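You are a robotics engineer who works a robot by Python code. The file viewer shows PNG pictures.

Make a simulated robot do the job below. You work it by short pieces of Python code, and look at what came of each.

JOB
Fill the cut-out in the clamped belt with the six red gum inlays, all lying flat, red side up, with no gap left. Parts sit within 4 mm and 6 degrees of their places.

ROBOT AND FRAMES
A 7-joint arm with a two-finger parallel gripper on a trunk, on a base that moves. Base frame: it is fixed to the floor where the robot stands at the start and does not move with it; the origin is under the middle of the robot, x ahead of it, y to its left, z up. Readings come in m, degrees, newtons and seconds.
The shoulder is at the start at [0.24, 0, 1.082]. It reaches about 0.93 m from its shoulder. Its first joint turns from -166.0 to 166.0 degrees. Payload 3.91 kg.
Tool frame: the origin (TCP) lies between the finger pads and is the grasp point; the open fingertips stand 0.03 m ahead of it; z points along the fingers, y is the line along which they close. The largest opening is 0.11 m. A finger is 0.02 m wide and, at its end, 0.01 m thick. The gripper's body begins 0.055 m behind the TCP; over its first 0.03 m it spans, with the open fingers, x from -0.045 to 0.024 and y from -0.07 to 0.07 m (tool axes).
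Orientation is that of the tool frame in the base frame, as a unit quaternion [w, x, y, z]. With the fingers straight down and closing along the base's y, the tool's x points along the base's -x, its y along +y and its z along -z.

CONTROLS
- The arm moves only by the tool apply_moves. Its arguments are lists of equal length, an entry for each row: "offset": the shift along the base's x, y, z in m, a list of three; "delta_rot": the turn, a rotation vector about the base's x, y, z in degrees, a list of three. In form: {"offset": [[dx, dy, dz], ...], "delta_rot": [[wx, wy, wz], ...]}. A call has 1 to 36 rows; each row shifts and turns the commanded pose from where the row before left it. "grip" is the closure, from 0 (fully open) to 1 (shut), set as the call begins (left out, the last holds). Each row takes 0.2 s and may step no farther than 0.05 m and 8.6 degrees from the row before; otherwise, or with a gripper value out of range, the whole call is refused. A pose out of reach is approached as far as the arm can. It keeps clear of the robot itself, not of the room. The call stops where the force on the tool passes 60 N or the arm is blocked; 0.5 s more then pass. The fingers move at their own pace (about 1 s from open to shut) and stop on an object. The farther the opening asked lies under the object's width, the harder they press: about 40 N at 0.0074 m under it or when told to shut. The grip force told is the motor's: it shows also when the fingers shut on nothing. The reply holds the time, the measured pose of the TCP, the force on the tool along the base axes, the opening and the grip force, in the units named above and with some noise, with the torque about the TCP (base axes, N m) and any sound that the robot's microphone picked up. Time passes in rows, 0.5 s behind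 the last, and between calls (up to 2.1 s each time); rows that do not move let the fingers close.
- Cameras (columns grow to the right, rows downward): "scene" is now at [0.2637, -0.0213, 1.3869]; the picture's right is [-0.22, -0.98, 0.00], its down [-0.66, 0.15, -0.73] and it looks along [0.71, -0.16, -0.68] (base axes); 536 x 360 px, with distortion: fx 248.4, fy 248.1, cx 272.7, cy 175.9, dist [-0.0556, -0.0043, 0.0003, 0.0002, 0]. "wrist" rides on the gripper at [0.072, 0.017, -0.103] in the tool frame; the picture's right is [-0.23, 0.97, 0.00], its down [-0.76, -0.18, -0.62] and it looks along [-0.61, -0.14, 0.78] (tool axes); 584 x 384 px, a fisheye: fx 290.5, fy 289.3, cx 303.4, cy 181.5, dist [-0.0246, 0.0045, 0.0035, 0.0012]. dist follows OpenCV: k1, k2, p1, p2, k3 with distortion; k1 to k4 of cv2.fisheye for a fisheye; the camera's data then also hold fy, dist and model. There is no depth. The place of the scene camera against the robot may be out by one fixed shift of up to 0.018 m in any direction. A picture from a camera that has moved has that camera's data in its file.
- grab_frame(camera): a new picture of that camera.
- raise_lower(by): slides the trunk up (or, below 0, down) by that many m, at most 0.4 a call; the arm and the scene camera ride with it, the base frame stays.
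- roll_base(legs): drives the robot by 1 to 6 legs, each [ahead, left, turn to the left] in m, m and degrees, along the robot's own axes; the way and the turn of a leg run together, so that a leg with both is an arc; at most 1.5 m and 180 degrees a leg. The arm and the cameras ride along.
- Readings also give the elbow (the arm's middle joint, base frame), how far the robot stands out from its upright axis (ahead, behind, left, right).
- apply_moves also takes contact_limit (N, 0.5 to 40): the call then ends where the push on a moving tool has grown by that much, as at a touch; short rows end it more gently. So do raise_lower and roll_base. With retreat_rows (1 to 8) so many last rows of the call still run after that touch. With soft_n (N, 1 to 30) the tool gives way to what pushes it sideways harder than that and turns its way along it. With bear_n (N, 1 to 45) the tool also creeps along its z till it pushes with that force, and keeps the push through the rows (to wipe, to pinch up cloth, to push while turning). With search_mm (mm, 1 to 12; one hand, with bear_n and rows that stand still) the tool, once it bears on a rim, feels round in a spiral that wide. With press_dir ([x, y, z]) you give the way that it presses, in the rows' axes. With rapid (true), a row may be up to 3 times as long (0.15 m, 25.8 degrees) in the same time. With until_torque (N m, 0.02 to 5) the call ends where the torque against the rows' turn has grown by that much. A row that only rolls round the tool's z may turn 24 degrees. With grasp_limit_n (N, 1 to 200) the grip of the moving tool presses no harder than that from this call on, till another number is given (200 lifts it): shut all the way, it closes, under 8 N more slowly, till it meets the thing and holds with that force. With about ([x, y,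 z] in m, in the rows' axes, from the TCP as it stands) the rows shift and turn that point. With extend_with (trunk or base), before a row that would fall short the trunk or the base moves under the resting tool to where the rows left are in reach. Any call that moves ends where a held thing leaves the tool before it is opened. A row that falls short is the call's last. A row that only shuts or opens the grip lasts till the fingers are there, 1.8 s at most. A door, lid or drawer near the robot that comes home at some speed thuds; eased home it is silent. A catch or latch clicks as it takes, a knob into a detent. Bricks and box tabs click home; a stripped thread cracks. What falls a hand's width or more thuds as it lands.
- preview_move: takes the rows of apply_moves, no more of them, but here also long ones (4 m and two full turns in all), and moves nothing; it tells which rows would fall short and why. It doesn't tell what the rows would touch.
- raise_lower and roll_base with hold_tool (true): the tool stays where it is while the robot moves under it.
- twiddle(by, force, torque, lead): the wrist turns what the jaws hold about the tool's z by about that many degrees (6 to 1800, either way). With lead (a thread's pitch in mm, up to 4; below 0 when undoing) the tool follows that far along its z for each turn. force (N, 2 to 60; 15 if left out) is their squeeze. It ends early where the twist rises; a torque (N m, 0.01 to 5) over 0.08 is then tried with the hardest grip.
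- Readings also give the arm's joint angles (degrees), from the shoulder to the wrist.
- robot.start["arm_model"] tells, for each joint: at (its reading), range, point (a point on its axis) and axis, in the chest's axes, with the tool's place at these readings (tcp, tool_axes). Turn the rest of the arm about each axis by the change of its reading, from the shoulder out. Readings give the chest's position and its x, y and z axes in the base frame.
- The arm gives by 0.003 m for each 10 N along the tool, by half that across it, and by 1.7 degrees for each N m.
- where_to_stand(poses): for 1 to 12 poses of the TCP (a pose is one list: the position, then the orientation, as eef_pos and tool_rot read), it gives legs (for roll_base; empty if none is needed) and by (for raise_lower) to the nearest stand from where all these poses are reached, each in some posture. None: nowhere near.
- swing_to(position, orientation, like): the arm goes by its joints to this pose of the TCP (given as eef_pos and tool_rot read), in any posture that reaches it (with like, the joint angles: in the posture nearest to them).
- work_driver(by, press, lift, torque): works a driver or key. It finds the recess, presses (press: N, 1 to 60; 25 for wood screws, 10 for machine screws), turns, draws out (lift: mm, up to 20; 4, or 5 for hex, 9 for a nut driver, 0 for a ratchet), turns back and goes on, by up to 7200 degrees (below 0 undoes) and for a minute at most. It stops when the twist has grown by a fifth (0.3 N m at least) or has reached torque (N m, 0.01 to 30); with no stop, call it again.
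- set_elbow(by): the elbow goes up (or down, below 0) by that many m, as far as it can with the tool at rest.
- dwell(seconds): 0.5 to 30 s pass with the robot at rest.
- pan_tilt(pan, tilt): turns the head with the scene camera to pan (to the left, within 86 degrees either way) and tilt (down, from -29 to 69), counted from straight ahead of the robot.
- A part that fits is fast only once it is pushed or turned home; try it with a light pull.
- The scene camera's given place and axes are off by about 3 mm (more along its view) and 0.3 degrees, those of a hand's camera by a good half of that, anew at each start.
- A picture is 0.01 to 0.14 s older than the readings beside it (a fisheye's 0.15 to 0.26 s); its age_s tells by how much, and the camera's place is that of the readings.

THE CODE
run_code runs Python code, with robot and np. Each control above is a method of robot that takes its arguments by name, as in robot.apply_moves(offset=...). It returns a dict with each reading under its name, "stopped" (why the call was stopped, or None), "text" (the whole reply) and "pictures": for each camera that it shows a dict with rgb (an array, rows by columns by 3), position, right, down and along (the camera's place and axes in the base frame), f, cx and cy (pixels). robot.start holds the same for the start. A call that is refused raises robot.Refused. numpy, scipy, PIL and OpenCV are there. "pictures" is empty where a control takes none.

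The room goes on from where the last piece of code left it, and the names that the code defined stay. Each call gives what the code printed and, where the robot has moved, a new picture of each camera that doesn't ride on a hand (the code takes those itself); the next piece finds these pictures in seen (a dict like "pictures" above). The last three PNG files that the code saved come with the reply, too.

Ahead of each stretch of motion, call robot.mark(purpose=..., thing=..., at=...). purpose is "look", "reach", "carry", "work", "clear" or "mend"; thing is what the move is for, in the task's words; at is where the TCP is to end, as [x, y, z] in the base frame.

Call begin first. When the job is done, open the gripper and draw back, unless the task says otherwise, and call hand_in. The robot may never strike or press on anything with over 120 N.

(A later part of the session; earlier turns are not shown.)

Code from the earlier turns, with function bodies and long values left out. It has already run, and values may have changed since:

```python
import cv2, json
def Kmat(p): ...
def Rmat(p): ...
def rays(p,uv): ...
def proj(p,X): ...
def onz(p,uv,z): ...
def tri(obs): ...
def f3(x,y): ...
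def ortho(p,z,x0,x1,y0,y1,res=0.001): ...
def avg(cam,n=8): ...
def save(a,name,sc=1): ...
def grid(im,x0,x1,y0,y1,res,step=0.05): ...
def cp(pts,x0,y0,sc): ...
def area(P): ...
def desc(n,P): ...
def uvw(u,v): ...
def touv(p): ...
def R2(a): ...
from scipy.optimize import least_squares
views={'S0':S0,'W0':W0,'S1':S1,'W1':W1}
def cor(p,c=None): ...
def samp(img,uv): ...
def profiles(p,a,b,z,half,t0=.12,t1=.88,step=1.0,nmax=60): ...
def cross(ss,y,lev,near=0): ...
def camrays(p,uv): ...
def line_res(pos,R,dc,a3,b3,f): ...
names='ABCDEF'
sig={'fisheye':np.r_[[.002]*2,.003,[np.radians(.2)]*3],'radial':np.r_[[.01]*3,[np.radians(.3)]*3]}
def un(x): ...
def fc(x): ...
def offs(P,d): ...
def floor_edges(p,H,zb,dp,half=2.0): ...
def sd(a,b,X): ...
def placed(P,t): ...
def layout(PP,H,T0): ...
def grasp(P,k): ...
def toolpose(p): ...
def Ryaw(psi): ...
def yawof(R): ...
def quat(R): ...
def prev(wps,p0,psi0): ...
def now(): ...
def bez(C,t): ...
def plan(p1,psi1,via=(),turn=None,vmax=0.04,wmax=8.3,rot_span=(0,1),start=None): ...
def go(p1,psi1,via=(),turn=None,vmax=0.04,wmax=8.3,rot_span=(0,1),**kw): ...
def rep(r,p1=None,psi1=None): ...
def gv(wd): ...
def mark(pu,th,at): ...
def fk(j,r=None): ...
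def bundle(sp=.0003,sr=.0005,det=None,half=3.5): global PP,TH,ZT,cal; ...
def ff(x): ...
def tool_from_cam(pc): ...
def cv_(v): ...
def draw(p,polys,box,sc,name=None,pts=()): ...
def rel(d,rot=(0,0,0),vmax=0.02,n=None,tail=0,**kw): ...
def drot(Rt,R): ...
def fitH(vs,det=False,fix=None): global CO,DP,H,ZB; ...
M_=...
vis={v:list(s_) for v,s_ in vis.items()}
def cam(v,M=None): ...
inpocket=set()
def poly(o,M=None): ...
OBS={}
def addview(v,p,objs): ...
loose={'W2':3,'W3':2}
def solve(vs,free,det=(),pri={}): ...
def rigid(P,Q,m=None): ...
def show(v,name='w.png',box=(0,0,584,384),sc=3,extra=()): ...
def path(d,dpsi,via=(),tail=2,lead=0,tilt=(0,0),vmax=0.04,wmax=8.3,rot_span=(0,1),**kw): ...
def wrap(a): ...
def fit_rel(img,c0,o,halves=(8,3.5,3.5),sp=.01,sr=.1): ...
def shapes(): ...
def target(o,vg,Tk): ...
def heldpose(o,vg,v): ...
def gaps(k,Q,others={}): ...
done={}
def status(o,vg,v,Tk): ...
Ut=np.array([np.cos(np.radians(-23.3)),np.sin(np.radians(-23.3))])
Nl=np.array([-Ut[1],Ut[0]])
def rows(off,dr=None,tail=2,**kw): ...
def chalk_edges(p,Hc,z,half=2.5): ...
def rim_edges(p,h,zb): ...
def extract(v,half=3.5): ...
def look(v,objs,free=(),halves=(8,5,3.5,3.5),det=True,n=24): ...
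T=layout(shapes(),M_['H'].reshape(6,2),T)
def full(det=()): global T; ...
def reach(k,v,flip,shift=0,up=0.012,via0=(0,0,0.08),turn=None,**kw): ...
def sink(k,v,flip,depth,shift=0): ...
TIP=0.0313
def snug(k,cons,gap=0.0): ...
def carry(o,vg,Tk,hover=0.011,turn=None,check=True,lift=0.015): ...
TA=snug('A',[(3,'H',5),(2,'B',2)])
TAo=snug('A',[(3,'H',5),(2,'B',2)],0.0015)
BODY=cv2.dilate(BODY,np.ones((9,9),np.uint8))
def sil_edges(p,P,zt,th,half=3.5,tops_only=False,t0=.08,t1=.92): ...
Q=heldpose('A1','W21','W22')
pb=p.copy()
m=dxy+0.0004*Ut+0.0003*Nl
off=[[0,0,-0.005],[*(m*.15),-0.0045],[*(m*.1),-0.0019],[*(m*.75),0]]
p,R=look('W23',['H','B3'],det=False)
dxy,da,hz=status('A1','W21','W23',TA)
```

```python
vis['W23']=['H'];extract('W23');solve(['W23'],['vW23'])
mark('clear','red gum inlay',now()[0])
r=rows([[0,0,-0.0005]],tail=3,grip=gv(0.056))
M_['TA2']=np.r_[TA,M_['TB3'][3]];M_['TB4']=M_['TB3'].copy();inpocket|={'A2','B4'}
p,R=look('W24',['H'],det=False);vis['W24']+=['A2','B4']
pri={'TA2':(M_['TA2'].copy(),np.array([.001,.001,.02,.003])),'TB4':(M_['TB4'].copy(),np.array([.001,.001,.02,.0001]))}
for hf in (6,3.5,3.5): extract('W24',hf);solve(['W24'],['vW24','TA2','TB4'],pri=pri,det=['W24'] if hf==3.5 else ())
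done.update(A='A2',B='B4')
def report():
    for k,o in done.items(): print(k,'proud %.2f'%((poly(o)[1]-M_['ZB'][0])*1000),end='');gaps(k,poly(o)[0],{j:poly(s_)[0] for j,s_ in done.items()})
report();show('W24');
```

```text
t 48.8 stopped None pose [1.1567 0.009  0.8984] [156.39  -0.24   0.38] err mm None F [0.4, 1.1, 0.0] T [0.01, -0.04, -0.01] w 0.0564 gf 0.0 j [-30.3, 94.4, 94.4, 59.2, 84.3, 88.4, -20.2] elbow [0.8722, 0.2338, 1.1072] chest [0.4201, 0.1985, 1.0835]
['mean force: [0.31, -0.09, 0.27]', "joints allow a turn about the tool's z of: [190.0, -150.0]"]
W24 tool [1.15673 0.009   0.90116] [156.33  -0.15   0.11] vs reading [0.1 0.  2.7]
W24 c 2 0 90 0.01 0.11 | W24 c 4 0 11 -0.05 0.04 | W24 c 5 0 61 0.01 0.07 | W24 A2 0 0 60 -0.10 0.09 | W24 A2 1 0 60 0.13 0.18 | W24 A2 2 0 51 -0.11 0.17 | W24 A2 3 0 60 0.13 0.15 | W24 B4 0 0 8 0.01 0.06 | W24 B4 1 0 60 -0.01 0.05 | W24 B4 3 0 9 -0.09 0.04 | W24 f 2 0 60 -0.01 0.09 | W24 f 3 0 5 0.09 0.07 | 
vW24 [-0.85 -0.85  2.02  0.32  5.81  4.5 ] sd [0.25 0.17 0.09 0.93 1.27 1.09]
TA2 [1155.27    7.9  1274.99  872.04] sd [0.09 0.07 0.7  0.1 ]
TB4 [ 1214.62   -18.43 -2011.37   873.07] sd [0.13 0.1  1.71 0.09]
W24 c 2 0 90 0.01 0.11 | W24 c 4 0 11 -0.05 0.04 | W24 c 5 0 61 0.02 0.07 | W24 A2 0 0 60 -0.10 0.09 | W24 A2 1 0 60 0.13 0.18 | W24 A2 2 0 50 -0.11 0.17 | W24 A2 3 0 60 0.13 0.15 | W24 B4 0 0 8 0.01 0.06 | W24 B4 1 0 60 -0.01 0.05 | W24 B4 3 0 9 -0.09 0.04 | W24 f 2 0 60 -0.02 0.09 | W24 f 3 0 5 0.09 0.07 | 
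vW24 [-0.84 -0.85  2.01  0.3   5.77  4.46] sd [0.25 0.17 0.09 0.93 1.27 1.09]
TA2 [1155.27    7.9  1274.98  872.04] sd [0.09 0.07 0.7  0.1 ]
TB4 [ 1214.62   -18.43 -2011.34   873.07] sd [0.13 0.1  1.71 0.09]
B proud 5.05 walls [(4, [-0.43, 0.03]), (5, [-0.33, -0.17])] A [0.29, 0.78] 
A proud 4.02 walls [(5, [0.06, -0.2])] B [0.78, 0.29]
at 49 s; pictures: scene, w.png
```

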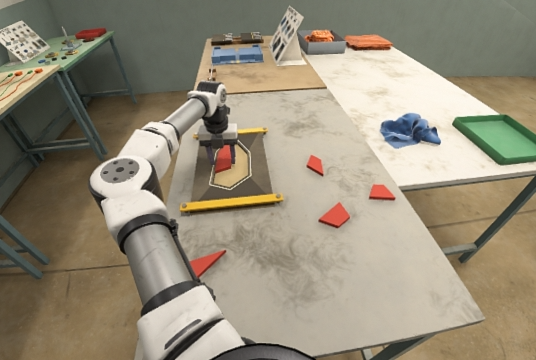

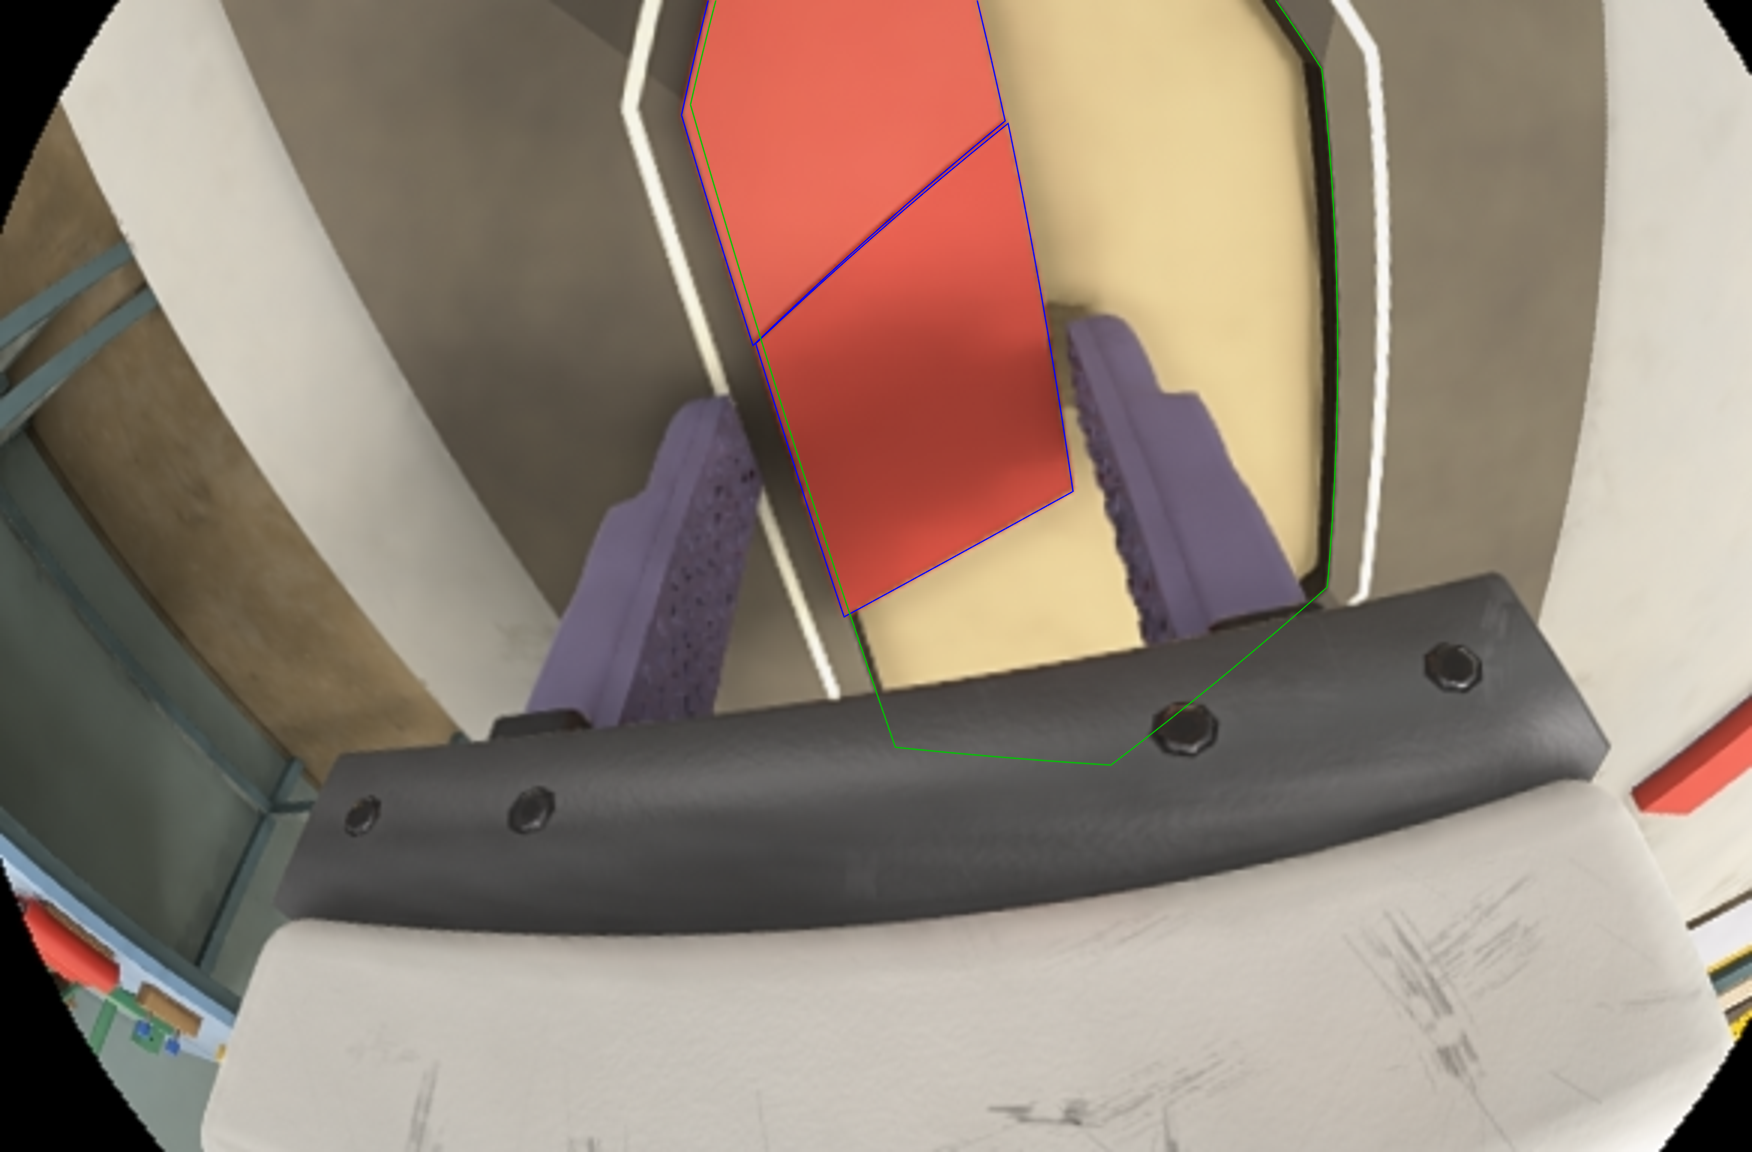

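```python
save(views['W24']['rgb'][0:220,200:400],'c.png',6)
OBS['W24']=[o for o in OBS['W24'] if not(o[0]=='A2' and o[1]==2)]
def reach(k,v,flip,shift=0,up=0.014,via0=(0,0,0.09),turn=None,r0=0.03):
    p,R=tool_from_cam(cam(v));g,a,wd,_=grasp(poly(k)[0],k);g=g+shift*np.array([np.cos(np.radians(a)),np.sin(np.radians(a))])
    z=M_['ZT'][0]-0.008+TIP;d=np.r_[g,z+up]-p;dp=wrap(a+flip-yawof(R)[0])
    if turn is not None and dp*turn<0: dp+=360*turn
    print('reach',d,dp);mark('reach','red gum inlay',[*g,z-0.005])
    return path(d,dp,via=[np.array(via0)*.6,via0,d+[0,0,0.09],d+[0,0,0.06]],rot_span=(r0,.93),grip=gv(wd+0.019),tail=3)
g,a,_,_=grasp(poly('C')[0],'C');gp,ap,_,_=grasp(placed(shapes()['C'],T['C']),'C')
print(prev([([*g,.95],a),([*g,.884],a),([*gp,.92],ap),([*gp,.897],ap)],now()[0],156.4)['text'])
r=reach('C','W24',0)
p,R=look('W25',['C','D','E'],det=False);show('W25');d,da=sink('C','W25',0,0.0075)
```

```text
every row is in reach
reach [-0.34297156 -0.19195622  0.00105542] -52.990886553556095
t 52.5 stopped None pose [ 0.8119 -0.1791  0.9009] [103.4   -0.15  -0.01] err mm [-1.8  3.9  1.4] F [0.4, -0.3, 0.0] T [0.01, 0.03, 0.0] w 0.0684 gf 0.1 j [-21.5, 96.6, 90.8, 112.4, 84.3, 86.7, -29.1] elbow [0.8745, 0.1775, 1.1223] chest [0.4197, 0.1985, 1.0823]
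['mean force: [-0.23, -0.22, -0.2]', "joints allow a turn about the tool's z of: [200.0, -150.0]"]
W25 tool [ 0.81218 -0.1799   0.90583] [103.69   0.06  -0.63] vs reading [ 0.3 -0.8  4.9]
to go [  1.77  -2.86 -17.27] -0.36
at 53 s; pictures: scene, c.png, w.png
```

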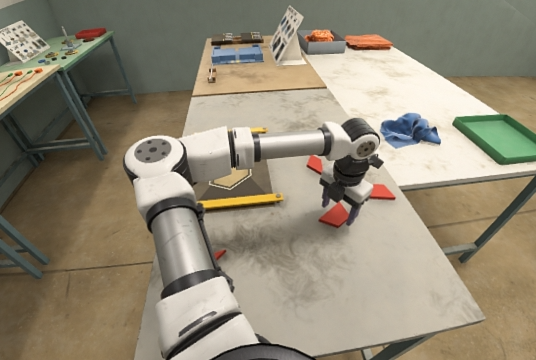

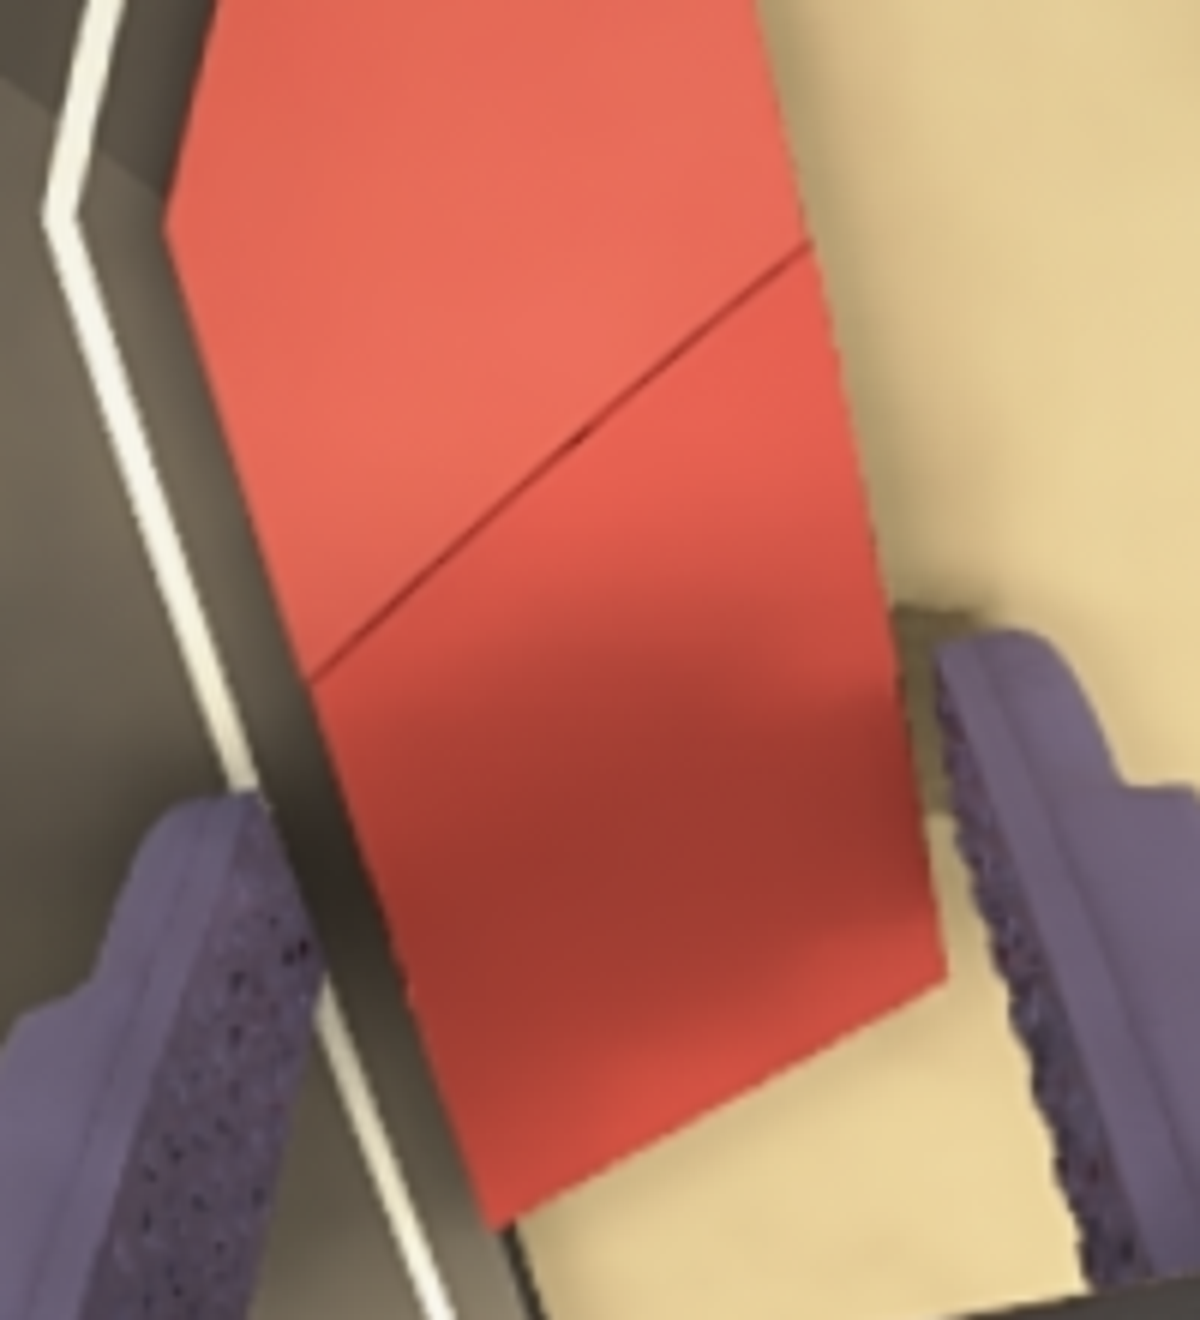

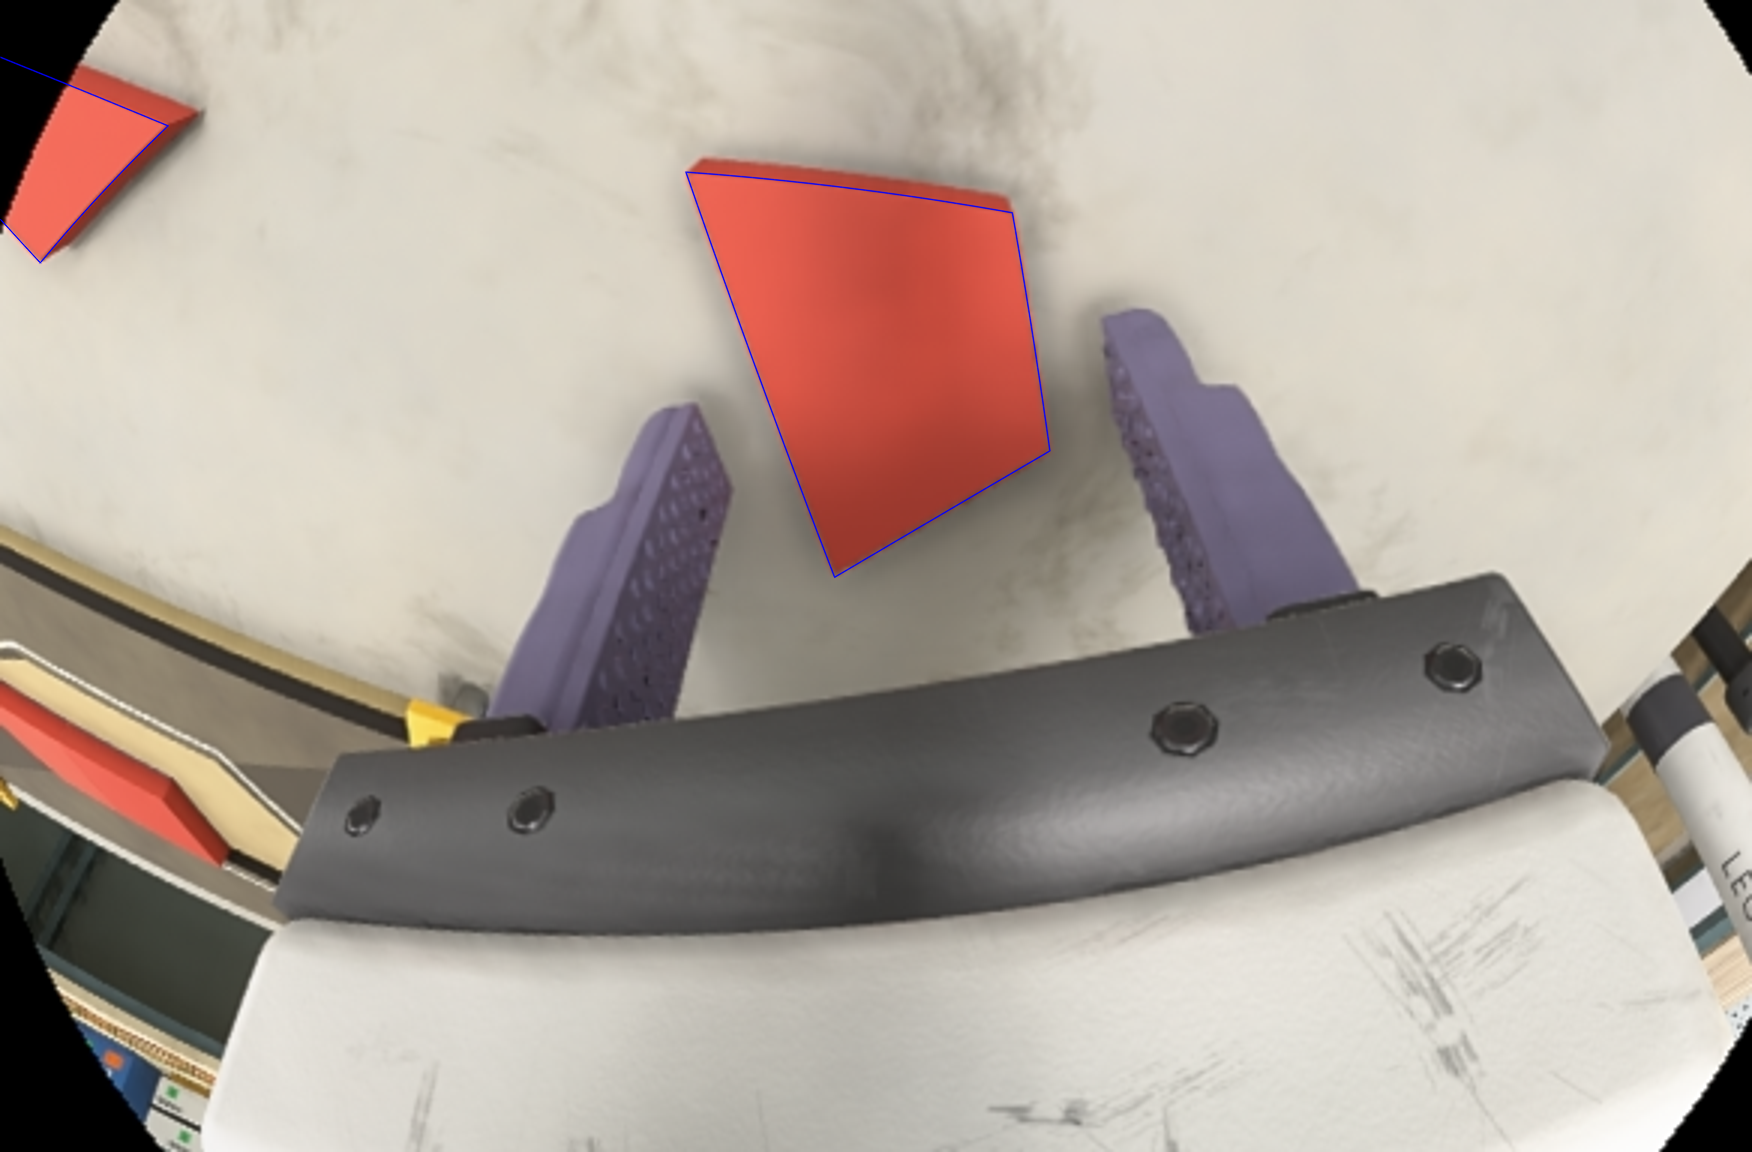

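```python
vis['W25']+=['H','A2','B4']
for hf in (4.5,3.5): extract('W25',hf);solve(['W25'],['vW25'])
d,da=sink('C','W25',0,0.0075);pb=tool_from_cam(cam('W25'))[0]
d=d*[.7,.7,1]+[0,0,0.003]
r=rel(d,[0,0,da],vmax=.012,tail=2)
p,R=look('W26',['C','E'],det=False);print('cmd',d*1000,'got',(p-pb)*1000);d,da=sink('C','W26',0,0.0075);pb=p
r=rows([d],[da],tail=6,grip=1.0,grasp_limit_n=20)
M_['TC1']=np.r_[shapes()['C'].mean(0),0.];p,R=look('W27',['C1','E'],['TC1']);show('W27');print('cmd',d*1000,'got',(p-pb)*1000,'depth',M_['ZT']-p[2]+TIP)
```

```text
to go [  1.87  -2.64 -17.12] -0.36
t 53.6 stopped None pose [ 0.8138 -0.1836  0.8859] [103.51  -0.23   0.05] err mm [ 0.6 -2.7 -0.9] F [-0.6, 0.9, -0.4] T [-0.01, -0.01, -0.04] w 0.0684 gf 0.1 j [-20.7, 95.6, 92.5, 111.5, 85.9, 85.6, -29.0] elbow [0.8779, 0.1711, 1.1129] chest [0.4197, 0.1985, 1.0823]
['mean force: [0.04, -0.07, -0.25]', "joints allow a turn about the tool's z of: [200.0, -140.0]"]
W26 tool [ 0.81455 -0.18448  0.89047] [103.17  -0.17  -0.18] vs reading [ 0.7 -0.9  4.6]
cmd [  1.31233252  -1.84930444 -14.12179805] got [  2.48172752  -4.35417256 -15.21067449]
to go [-0.61  1.71 -1.91] 0.16
t 55.1 stopped None pose [ 0.8132 -0.1828  0.8829] [103.36  -0.22   0.02] err mm None F [-0.3, -0.3, 0.3] T [0.02, 0.02, -0.01] w 0.0487 gf 17.7 j [-20.8, 95.4, 92.7, 111.6, 86.1, 85.5, -28.9] elbow [0.8762, 0.1727, 1.1152] chest [0.4197, 0.1985, 1.0823]
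['mean force: [-0.17, 0.06, 0.21]', "joints allow a turn about the tool's z of: [200.0, -140.0]"]
W27 C1 0 0 60 -0.01 0.11 | W27 C1 1 0 11 0.65 0.20 | W27 C1 2 1 60 -0.08 0.10 | W27 C1 2 0 17 0.27 0.09 | W27 C1 3 0 40 0.06 0.10 | W27 E 0 1 51 0.08 0.11 | W27 E 0 0 20 -0.66 0.07 | W27 E 1 1 30 -0.10 0.13 | W27 E 1 0 22 0.12 0.09 | 
vW27 [-2.03 -0.69 -1.6   4.3   6.16 -3.33] sd [0.66 0.35 0.19 1.6  1.69 1.82]
TC1 [ 814.6  -183.72   11.37] sd [0.44 0.29 1.86]
W27 tool [ 0.81471 -0.18543  0.88813] [103.65   0.05  -0.28] vs reading [ 1.5 -2.6  5.2]
cmd [-0.60696678  1.71230907 -1.91112356] got [ 0.16168065 -0.95405451 -2.33969905] depth [0.00792858]
at 55 s; pictures: scene, w.png
```

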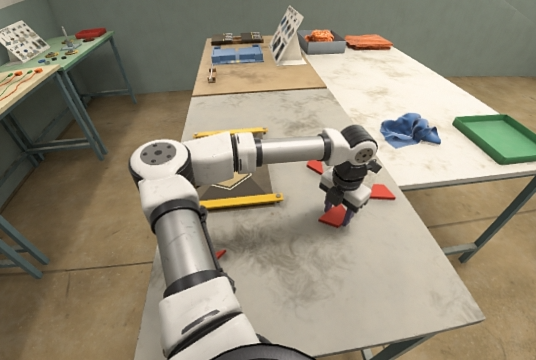

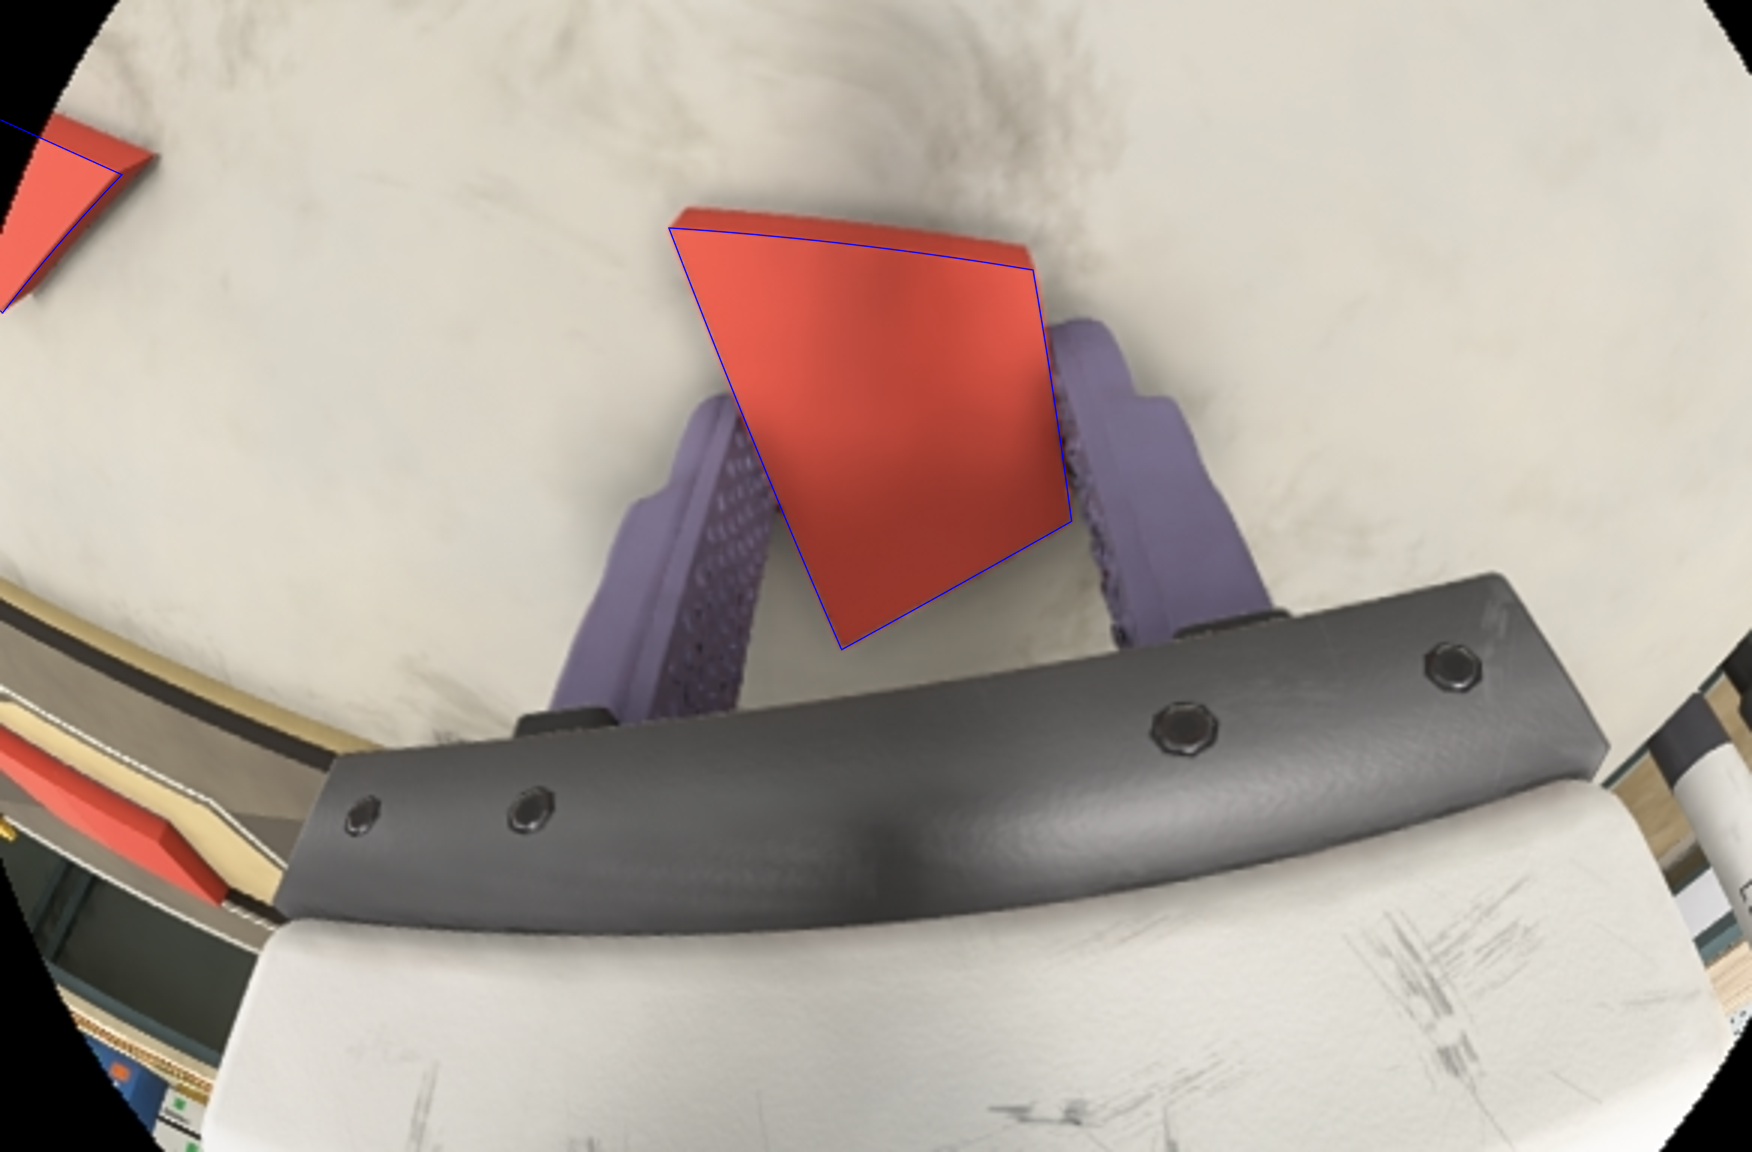

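```python
M_['BV']=np.zeros(2);M_['PR']=np.array([0.0046])
for o in ('B3','B4','A2'): M_['T'+o]=M_['T'+o][:3]
def poly(o,M=None):
    M=M or M_; P=M['P'+o[0]].reshape(4,2)
    if len(o)==1: return P,M['ZT'][0]
    t=M['T'+o]
    return placed(P,t),(t[3] if len(t)>3 else (M['ZB']+M['PR'])[0] if o in inpocket else M['ZT'][0])
def solve(vs,free,det=(),pri={}):
    idx=np.cumsum([0]+[len(M_[k]) for k in free])
    def mk(x): M=dict(M_); M.update({k:x[idx[i]:idx[i+1]] for i,k in enumerate(free)}); return M
    def fv(M,v,G,det=False):
        r=[M['v'+v]/np.r_[[.0008]*3,[.002]*3]/loose.get(v,1)]; p=cam(v,M); pos=p['position'];R=np.array([p['right'],p['down'],p['along']])
        for o,i,low,dc in OBS[v]:
            if o not in G:
                h=M['H'].reshape(6,2)
                G[o]=(offs(h,M['CO'][0]),M['ZB'][0]+.0002,0) if o=='c' else (h,M['ZB'][0],0) if o=='f' else (*poly(o,M),M['TH'][0])
            P,z,t=G[o]; z=z-t*low-pos[2]; a=P[i]-pos[:2];b=P[(i+1)%len(P)]-pos[:2];wt_=1
            if o not in 'cf':
                n2=np.array([b[1]-a[1],a[0]-b[0]]);n2/=np.sqrt(n2@n2)
                if low: a=a+n2*M['BV'][1];b=b+n2*M['BV'][1]
                elif -a@n2>0.01: a=a+n2*M['BV'][0];b=b+n2*M['BV'][0];wt_=.6
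            n=np.array([(a[1]-b[1])*z,(b[0]-a[0])*z,a[0]*b[1]-a[1]*b[0]]); e_=dc@(R@n)*(p['f']/np.sqrt(n@n))
            if o!='c': e_=e_-M['bias'][(o=='f')+2*(v[0]=='S')]
            if det: print(o,i,low,len(dc),'%.2f %.2f'%(np.median(e_),e_.std()),end=' | ')
            e_=e_/(.3 if v[0]=='W' else .5); r.append(wt_*np.sign(e_)*np.sqrt(np.log1p(e_**2)))
        return np.concatenate(r)
    def f0(M): return np.concatenate([M['calW']/sig['fisheye'],M['calS']/sig['radial'],M['bias']/.1]+[(M[k]-m)/s_ for k,(m,s_) in pri.items()])
    def f(x): M=mk(x);G={}; return np.concatenate([f0(M)]+[fv(M,v,G) for v in vs])
    def dep(k,v):
        if k[0]=='v': return k[1:]==v
        if k[0]=='P' and k!='PR': return any(o[0][0]==k[1] for o in OBS[v])
        if k[0]=='T' and k!='TH': return any(o[0]==k[1:] for o in OBS[v])
        return True
    def jac(x):
        M=mk(x);G={};base=[f0(M)]+[fv(M,v,G) for v in vs];ri=np.cumsum([0]+[len(b) for b in base]);J=np.zeros((ri[-1],len(x)))
        for i,k in enumerate(free):
            dv=[j for j,v in enumerate(vs) if dep(k,v)]
            for c in range(idx[i],idx[i+1]):
                y=x.copy();y[c]+=1e-7;M=mk(y);G={};J[:ri[1],c]=(f0(M)-base[0])/1e-7
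                for j in dv: J[ri[j+1]:ri[j+2],c]=(fv(M,vs[j],G)-base[j+1])/1e-7
        return J
    o=least_squares(f,np.concatenate([M_[k] for k in free]),jac,x_scale='jac',max_nfev=40,ftol=1e-6); M_.update({k:v.copy() for k,v in mk(o.x).items()})
    if det:
        for v in det: print(v,end=': ');fv(M_,v,{},True);print()
        sdv=np.sqrt(np.diag(np.linalg.pinv(o.jac.T@o.jac)))
        for i,k in enumerate(free):
            if (k[0] not in 'PT' or k in('PR','TH') or len(free)<8) and (k[0]!='v' or k[1:] in det): print(k,(M_[k]*1000).round(2),'sd',(sdv[idx[i]:idx[i+1]]*1000).round(2))
        print('cost',o.cost,len(o.fun))
_ex2=extract
def extract(v,half=3.5):
    _ex2(v,half);OBS[v]=[o for o in OBS[v] if not(o[0]=='f' and o[2]==1) and (v,o[0],o[1]) not in skip]
skip={('W24','A2',2),('W5','C',3),('W25','A2',2),('W25','B4',2)}
for v in views: extract(v)
full(['W17','W21','W24','W25','W26','W27'])
for k in names: desc(k,shapes()[k])
```

```text
W17: c 2 0 51 0.00 0.13 | c 3 0 54 -0.03 0.05 | c 4 0 60 -0.02 0.08 | c 5 0 30 0.02 0.18 | B3 0 0 52 0.10 0.08 | B3 1 0 50 -0.03 0.04 | B3 2 0 60 0.02 0.07 | B3 3 0 52 0.03 0.09 | f 2 0 34 -0.01 0.11 | 
W21: A1 0 0 60 0.01 0.07 | A1 1 0 30 0.03 0.06 | A1 2 1 60 0.00 0.02 | A1 2 0 60 -0.03 0.06 | A1 3 0 30 0.03 0.09 | C 2 1 24 0.01 0.06 | C 2 0 22 0.28 0.09 | C 3 0 17 0.02 0.05 | D 0 1 60 0.09 0.10 | D 0 0 41 -0.45 0.08 | D 3 0 21 0.11 0.06 | E 0 1 12 0.06 0.10 | E 0 0 9 -0.47 0.14 | E 1 1 25 -0.01 0.06 | E 1 0 20 0.09 0.06 | E 3 0 20 0.02 0.05 | 
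W24: c 2 0 90 -0.01 0.10 | c 4 0 11 -0.04 0.04 | c 5 0 61 0.02 0.07 | A2 0 0 60 -0.01 0.07 | A2 1 0 60 -0.01 0.11 | A2 3 0 60 -0.01 0.12 | B4 0 0 8 -0.03 0.05 | B4 1 0 60 -0.00 0.04 | B4 3 0 9 0.03 0.04 | f 2 0 60 0.01 0.10 | f 3 0 5 0.18 0.07 | 
W25: C 0 0 60 0.01 0.07 | C 1 0 60 0.02 0.08 | C 2 1 60 -0.01 0.07 | C 2 0 38 0.25 0.14 | C 3 0 60 0.02 0.05 | E 0 1 52 0.08 0.07 | E 0 0 52 -0.74 0.16 | E 1 1 36 -0.00 0.08 | E 1 0 29 0.18 0.23 | E 3 0 10 -0.01 0.03 | c 1 0 33 -0.04 0.07 | c 2 0 69 -0.03 0.08 | c 5 0 13 -0.11 0.12 | A2 0 0 18 0.05 0.15 | A2 1 0 34 0.38 0.08 | A2 3 0 31 -0.01 0.03 | B4 0 0 21 0.26 0.08 | B4 1 0 18 -0.03 0.07 | B4 3 0 15 0.29 0.07 | f 5 0 13 -0.14 0.12 | 
W26: C 0 0 60 -0.02 0.06 | C 1 0 60 0.04 0.08 | C 2 1 60 -0.02 0.08 | C 2 0 15 0.21 0.12 | C 3 0 60 0.02 0.07 | E 0 1 51 0.04 0.07 | E 0 0 47 -0.96 0.16 | E 1 1 32 -0.03 0.07 | E 1 0 24 0.14 0.11 | 
W27: C1 0 0 60 -0.00 0.07 | C1 1 0 11 0.13 0.06 | C1 2 1 60 -0.02 0.09 | C1 2 0 18 0.15 0.08 | C1 3 0 40 0.02 0.07 | E 0 1 51 0.02 0.09 | E 0 0 36 -0.91 0.17 | E 1 1 30 -0.03 0.07 | E 1 0 22 0.16 0.06 | 
calW [ 0.84  1.88  0.34  1.92 -0.99  0.29] sd [0.45 1.51 1.91 0.84 1.07 1.24]
calS [-7.64  2.33 -2.74 -3.74 -0.88  4.61] sd [0.95 1.89 1.87 1.13 1.46 1.26]
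ZT [866.36] sd [2.41]
TH [11.84] sd [0.04]
H [1082.99   68.02 1043.39   29.81 1067.13  -38.17 1168.27  -79.56 1271.42  -68.65 1217.87    3.72] sd [0.51 0.5  0.46 0.45 0.46 0.44 0.54 0.52 0.66 0.63 0.6  0.59]
ZB [869.77] sd [2.41]
CO [9.31] sd [0.04]
bias [27.2  79.94 29.05 39.18] sd [15.71 47.51 13.9  42.68]
vW17 [ 0.26  0.32  0.08  0.86 -2.48 -0.14] sd [0.46 0.48 0.36 1.86 1.23 1.33]
vW21 [-0.77 -0.48  0.31 -1.26 -0.31 -0.94] sd [0.64 0.53 0.44 1.24 1.14 0.96]
vW24 [ 0.03 -0.45  1.86 -0.18  2.04  0.96] sd [0.47 0.41 0.35 1.25 1.44 1.31]
vW25 [-0.28  0.25 -0.39  0.97  3.53 -5.62] sd [0.43 0.39 0.36 1.03 0.98 0.83]
vW26 [-0.22  0.25  0.03  0.54 -2.34  3.38] sd [0.44 0.43 0.36 1.68 1.22 0.97]
vW27 [-1.32  0.02 -0.86  0.79  2.01 -0.18] sd [0.7  0.5  0.4  1.78 1.86 1.95]
BV [ 0.11 -0.11] sd [0.03 0.02]
PR [4.66] sd [0.09]
cost 792.5914119816923 14844
gaps wall/join mm [0.60347726 0.12257537] rms 0.16 max 0.46
{'ZT': array([0.86636]), 'TH': array([0.01184]), 'ZB': array([0.86977]), 'CO': array([0.00931])} proud {'B': np.float64(4.66), 'A': np.float64(4.66)}
B walls [(4, [-0.3, 0.0]), (5, [-0.34, -0.22])] A [-0.04, 0.1] 
A walls [(5, [0.11, 0.16])] B [0.1, -0.04] 
A c [ 0.5846 -0.255 ] area 3000 L [52.5 66.9 53.2 61.1] dir [-163.9  -96.8   22.9   81.2] ang [ 65.1 112.9  60.4 121.6]
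B c [ 0.6693 -0.1135] area 2926 L [89.5 39.5 53.2 90.6] dir [-118.   -90.    31.6   92.1] ang [ 30.1 152.   58.3 119.6]
C c [ 0.8139 -0.1821] area 3358 L [52.6 47.5 54.4 88.5] dir [-143.   -77.9   -8.2  104.2] ang [ 67.3 114.8 110.3  67.6]
D c [ 0.8249 -0.3522] area 2730 L [75.3 56.7 31.5 54.6] dir [-123.    -8.7   58.8  125. ] ang [ 68.   65.7 112.5 113.8]
E c [ 1.0179 -0.2565] area 2825 L [67.2 71.8 41.  56.2] dir [-162.7  -29.6   18.8  131.2] ang [113.9  46.9 131.6  67.5]
F c [0.8409 0.1945] area 3504 L [104.6  54.3  35.5 103.3] dir [ 83.5 150.5 -96.5 -67.5] ang [ 29. 113.  67. 151.]
at 55 s; pictures: none, as the robot has not moved
```

```python
def fitpose(k,cons):
    h=M_['H'].reshape(6,2);P=shapes()[k]
    def f(t):
        Q=placed(P,t);r=[(t-T[k])*[1,1,.05]*.002]
        for i,o,j,gap,wt_ in cons:
            O=h if o=='H' else poly(done[o])[0]; r.append(wt_*(sd(O[j],O[(j+1)%len(O)],Q[[i,(i+1)%4]])*(-1 if o=='H' else 1)-gap))
        return np.concatenate(r)*1000
    t=least_squares(f,T[k],x_scale=.001).x;gaps(k,placed(P,t),{j:poly(s_)[0] for j,s_ in done.items() if j!=k});return t
TC=fitpose('C',[(1,'H',5,0,1),(0,'A',0,0,.1),(2,'H',0,0,.1)])
r=carry('C1','W27',TC-np.r_[0.0045*Nl,0],check=False)
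p,R=look('W28',['H','A2']);dxy,da,hz=status('C1','W27','W28',TC);show('W28');
```

```text
walls [(5, [-0.0, -0.0]), (0, [0.38, 0.64])] A [0.57, 0.48] 
carry [0.27713787 0.21588596 0.02624862] -127.9838853534227
t 59.6 stopped None pose [1.0916 0.0312 0.9098] [-24.31   0.14  -0.16] err mm [ 1.3 -1.8  0.6] F [-0.3, 0.3, 0.0] T [0.0, 0.01, 0.03] w 0.0487 gf 17.8 j [-41.7, 91.5, 87.1, 80.4, 88.7, 93.3, 150.6] elbow [0.852, 0.3041, 1.0895] chest [0.4197, 0.1985, 1.0823]
['mean force: [0.19, -0.28, -0.62]', "joints allow a turn about the tool's z of: [20.0, -320.0]"]
W28: c 0 0 90 0.01 0.15 | c 1 0 90 0.01 0.09 | c 2 0 23 0.01 0.09 | c 5 0 12 0.03 0.06 | A2 1 0 12 0.08 0.08 | A2 3 0 15 -0.01 0.03 | f 2 0 11 -0.13 0.15 | 
vW28 [ 1.16 -0.42  1.11  1.16  1.77  5.46] sd [0.26 0.24 0.1  1.57 1.45 0.97]
cost 21.63711772974542 275
W28 tool [1.09189 0.03234 0.9145 ] [-24.58   0.03   0.26] vs reading [0.3 1.1 4.7]
in-hand shift mm [-0.13  0.1  -0.17] rot deg [ 0.01 -0.59 -0.03] rms 0.18 [(0, 6), (1, 9), (2, 30), (2, 60), (3, 42)]
need xy mm [1.47 3.51] yaw -0.02 bottom over belt [9.6 9.4 9.5 9.8] tips over belt [13.4]
 walls [(5, [3.79, 3.8]), (0, [1.88, 2.16])] A [1.99, 1.92]
at 60 s; pictures: scene, w.png
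```

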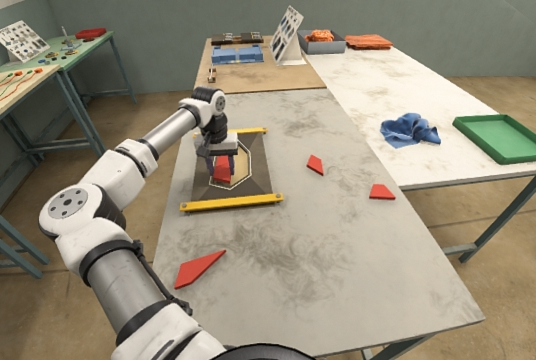

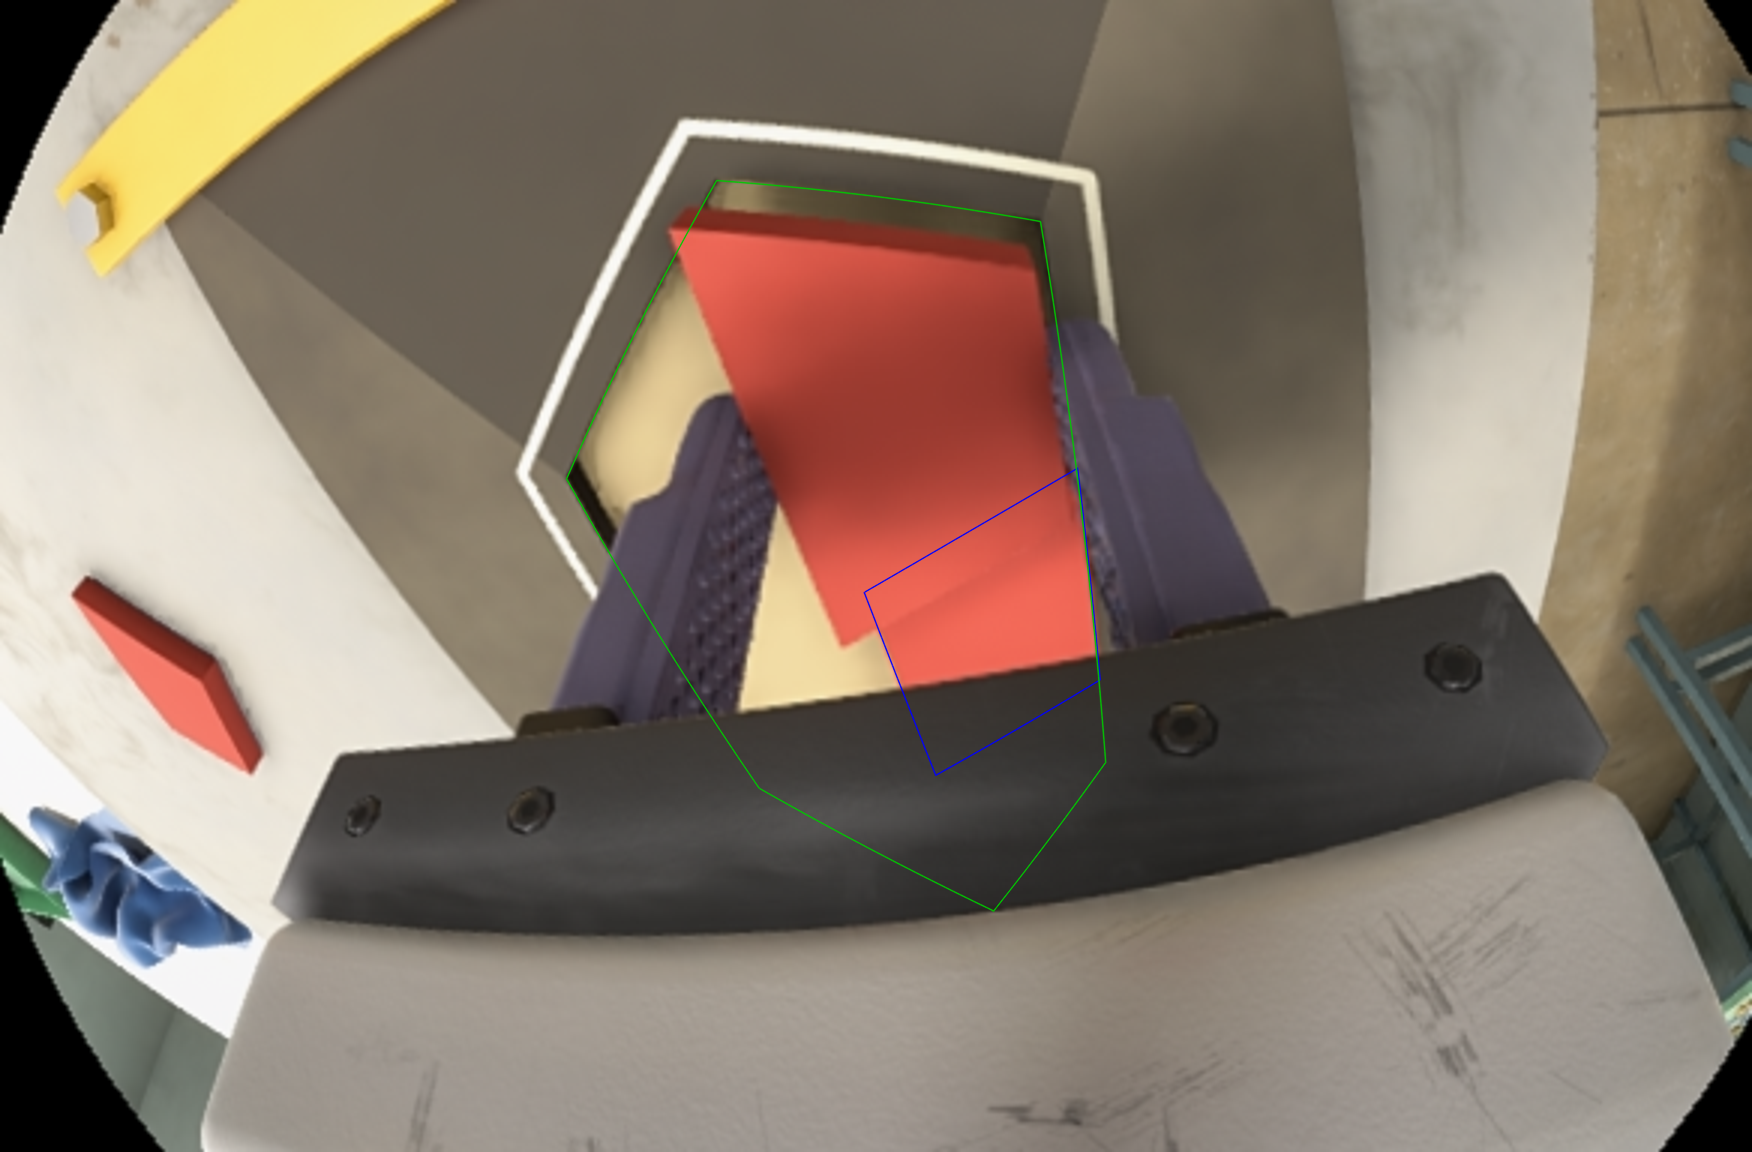

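```python
from scipy.optimize import minimize
def clear(k,Q):
    h=M_['H'].reshape(6,2);c={}
    for j in range(6): c['w%d'%j]=(-sd(h[j],h[(j+1)%6],Q[:,:2])).min()
    for j,o in done.items():
        if j==k: continue
        O=poly(o)[0]; c[j]=max([sd(O[i],O[(i+1)%4],Q[:,:2]).min() for i in range(4)]+[sd(Q[i,:2],Q[(i+1)%4,:2],O).min() for i in range(4)])
    return c
def pc(k,Q): print(' clear',{a:round(float(b)*1000,2) for a,b in clear(k,Q).items() if b<0.008})
def entry(k,t0,bonus={}):
    f=lambda x:-min(b+bonus.get(a,0) for a,b in clear(k,placed(shapes()[k],t0+x*[.001,.001,.02])).items())*1000
    o=minimize(f,np.zeros(3),method='Nelder-Mead',options=dict(initial_simplex=np.r_[np.zeros((1,3)),np.eye(3)],xatol=1e-3,fatol=1e-4));t=t0+o.x*[.001,.001,.02]
    print('entry u,n,yaw',o.x[:2]@Ut,o.x[:2]@Nl,np.degrees(o.x[2]*.02));pc(k,placed(shapes()[k],t));return t
vis['W28']+=['E'];extract('W28');full()
TC=fitpose('C',[(1,'H',5,0,1),(0,'A',0,0,.1),(2,'H',0,0,.1)]);pc('C',placed(shapes()['C'],TC))
TCe=entry('C',TC,{'A':0.0006})
dxy,da,hz=status('C1','W27','W28',TCe)
```

```text
gaps wall/join mm [0.6127248  0.13551586] rms 0.16 max 0.46
{'ZT': array([0.86656]), 'TH': array([0.01187]), 'ZB': array([0.87007]), 'CO': array([0.00931])} proud {'B': np.float64(4.67), 'A': np.float64(4.67)}
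B walls [(4, [-0.34, -0.0]), (5, [-0.35, -0.23])] A [-0.04, 0.11] 
A walls [(5, [0.1, 0.14])] B [0.11, -0.04] 
 walls [(5, [-0.01, -0.0]), (0, [0.54, 0.54])] A [0.6, 0.52] 
 clear {'w0': 0.54, 'w1': 0.92, 'w5': -0.01, 'A': 0.52}
entry u,n,yaw 0.675748940150637 -0.8680171243442757 0.0030235985025555976
 clear {'w0': 1.5, 'w1': 0.83, 'w5': 0.84, 'A': 0.23}
in-hand shift mm [-0.13  0.1  -0.19] rot deg [ 0.02 -0.64 -0.03] rms 0.19 [(0, 6), (1, 9), (2, 30), (2, 60), (3, 42)]
need xy mm [1.71 2.4 ] yaw -0.04 bottom over belt [9.5 9.  9.1 9.7] tips over belt [13.1]
 walls [(5, [3.72, 3.76]), (0, [2.02, 2.05])] A [1.96, 1.93]
at 60 s; pictures: none, as the robot has not moved
```

```python
def step(off,dr,v,objs,o,vg,Tk,box=(170,0,470,250),tail=3,**kw):
    global p,R,dxy,da,hz,Q
    pb=tool_from_cam(cam([x for x in views if x[0]=='W'][-1]))[0]
    r=rows(off,dr,tail=tail,**kw)
    p,R=look(v,objs,det=False);print('cmd',(np.sum(off,0)*1000).round(2),'got',((p-pb)*1000).round(2));dxy,da,hz=status(o,vg,v,Tk)
    Q=heldpose(o,vg,v);pc(o[0],Q);show(v,box=box,sc=5,extra=[(Q,0,(0,255,255))]);return r
m=dxy-0.0004*Ut
r=step([[0,0,-0.004],[*(m*.2),-0.0032],[*(m*.7),0]],[da],'W29',['H','A2','E'],'C1','W27',TCe)
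```

```text
t 60.9 stopped None pose [1.0906 0.0349 0.9031] [-24.49   0.19  -0.16] err mm None F [0.4, 0.0, -0.8] T [-0.01, 0.0, 0.01] w 0.0487 gf 17.7 j [-42.2, 91.0, 87.5, 81.0, 89.1, 92.7, 150.5] elbow [0.8512, 0.3039, 1.0905] chest [0.4197, 0.1985, 1.0823]
['mean force: [-0.18, 0.14, -0.52]', "joints allow a turn about the tool's z of: [20.0, -320.0]"]
W29 tool [1.09054 0.03493 0.90767] [-24.53   0.14  -0.  ] vs reading [-0.   0.   4.5]
cmd [ 1.21  2.3  -7.2 ] got [-1.23  2.66 -6.8 ]
in-hand shift mm [-0.16 -0.11  0.36] rot deg [ 0.   -0.    0.07] rms 0.1 [(1, 9), (2, 60), (3, 42)]
need xy mm [ 3.04 -0.51] yaw -0.18 bottom over belt [3.1 3.  3.  3.1] tips over belt [6.3]
 walls [(5, [1.6, 1.75]), (0, [-1.04, -0.87])] A [3.22, 3.31] 
in-hand shift mm [-0.16 -0.11  0.36] rot deg [ 0.   -0.    0.07] rms 0.1 [(1, 9), (2, 60), (3, 42)]
 clear {'w0': -1.04, 'w1': -1.9, 'w5': 1.6, 'A': 3.22}
at 61 s; pictures: scene, w.png
```

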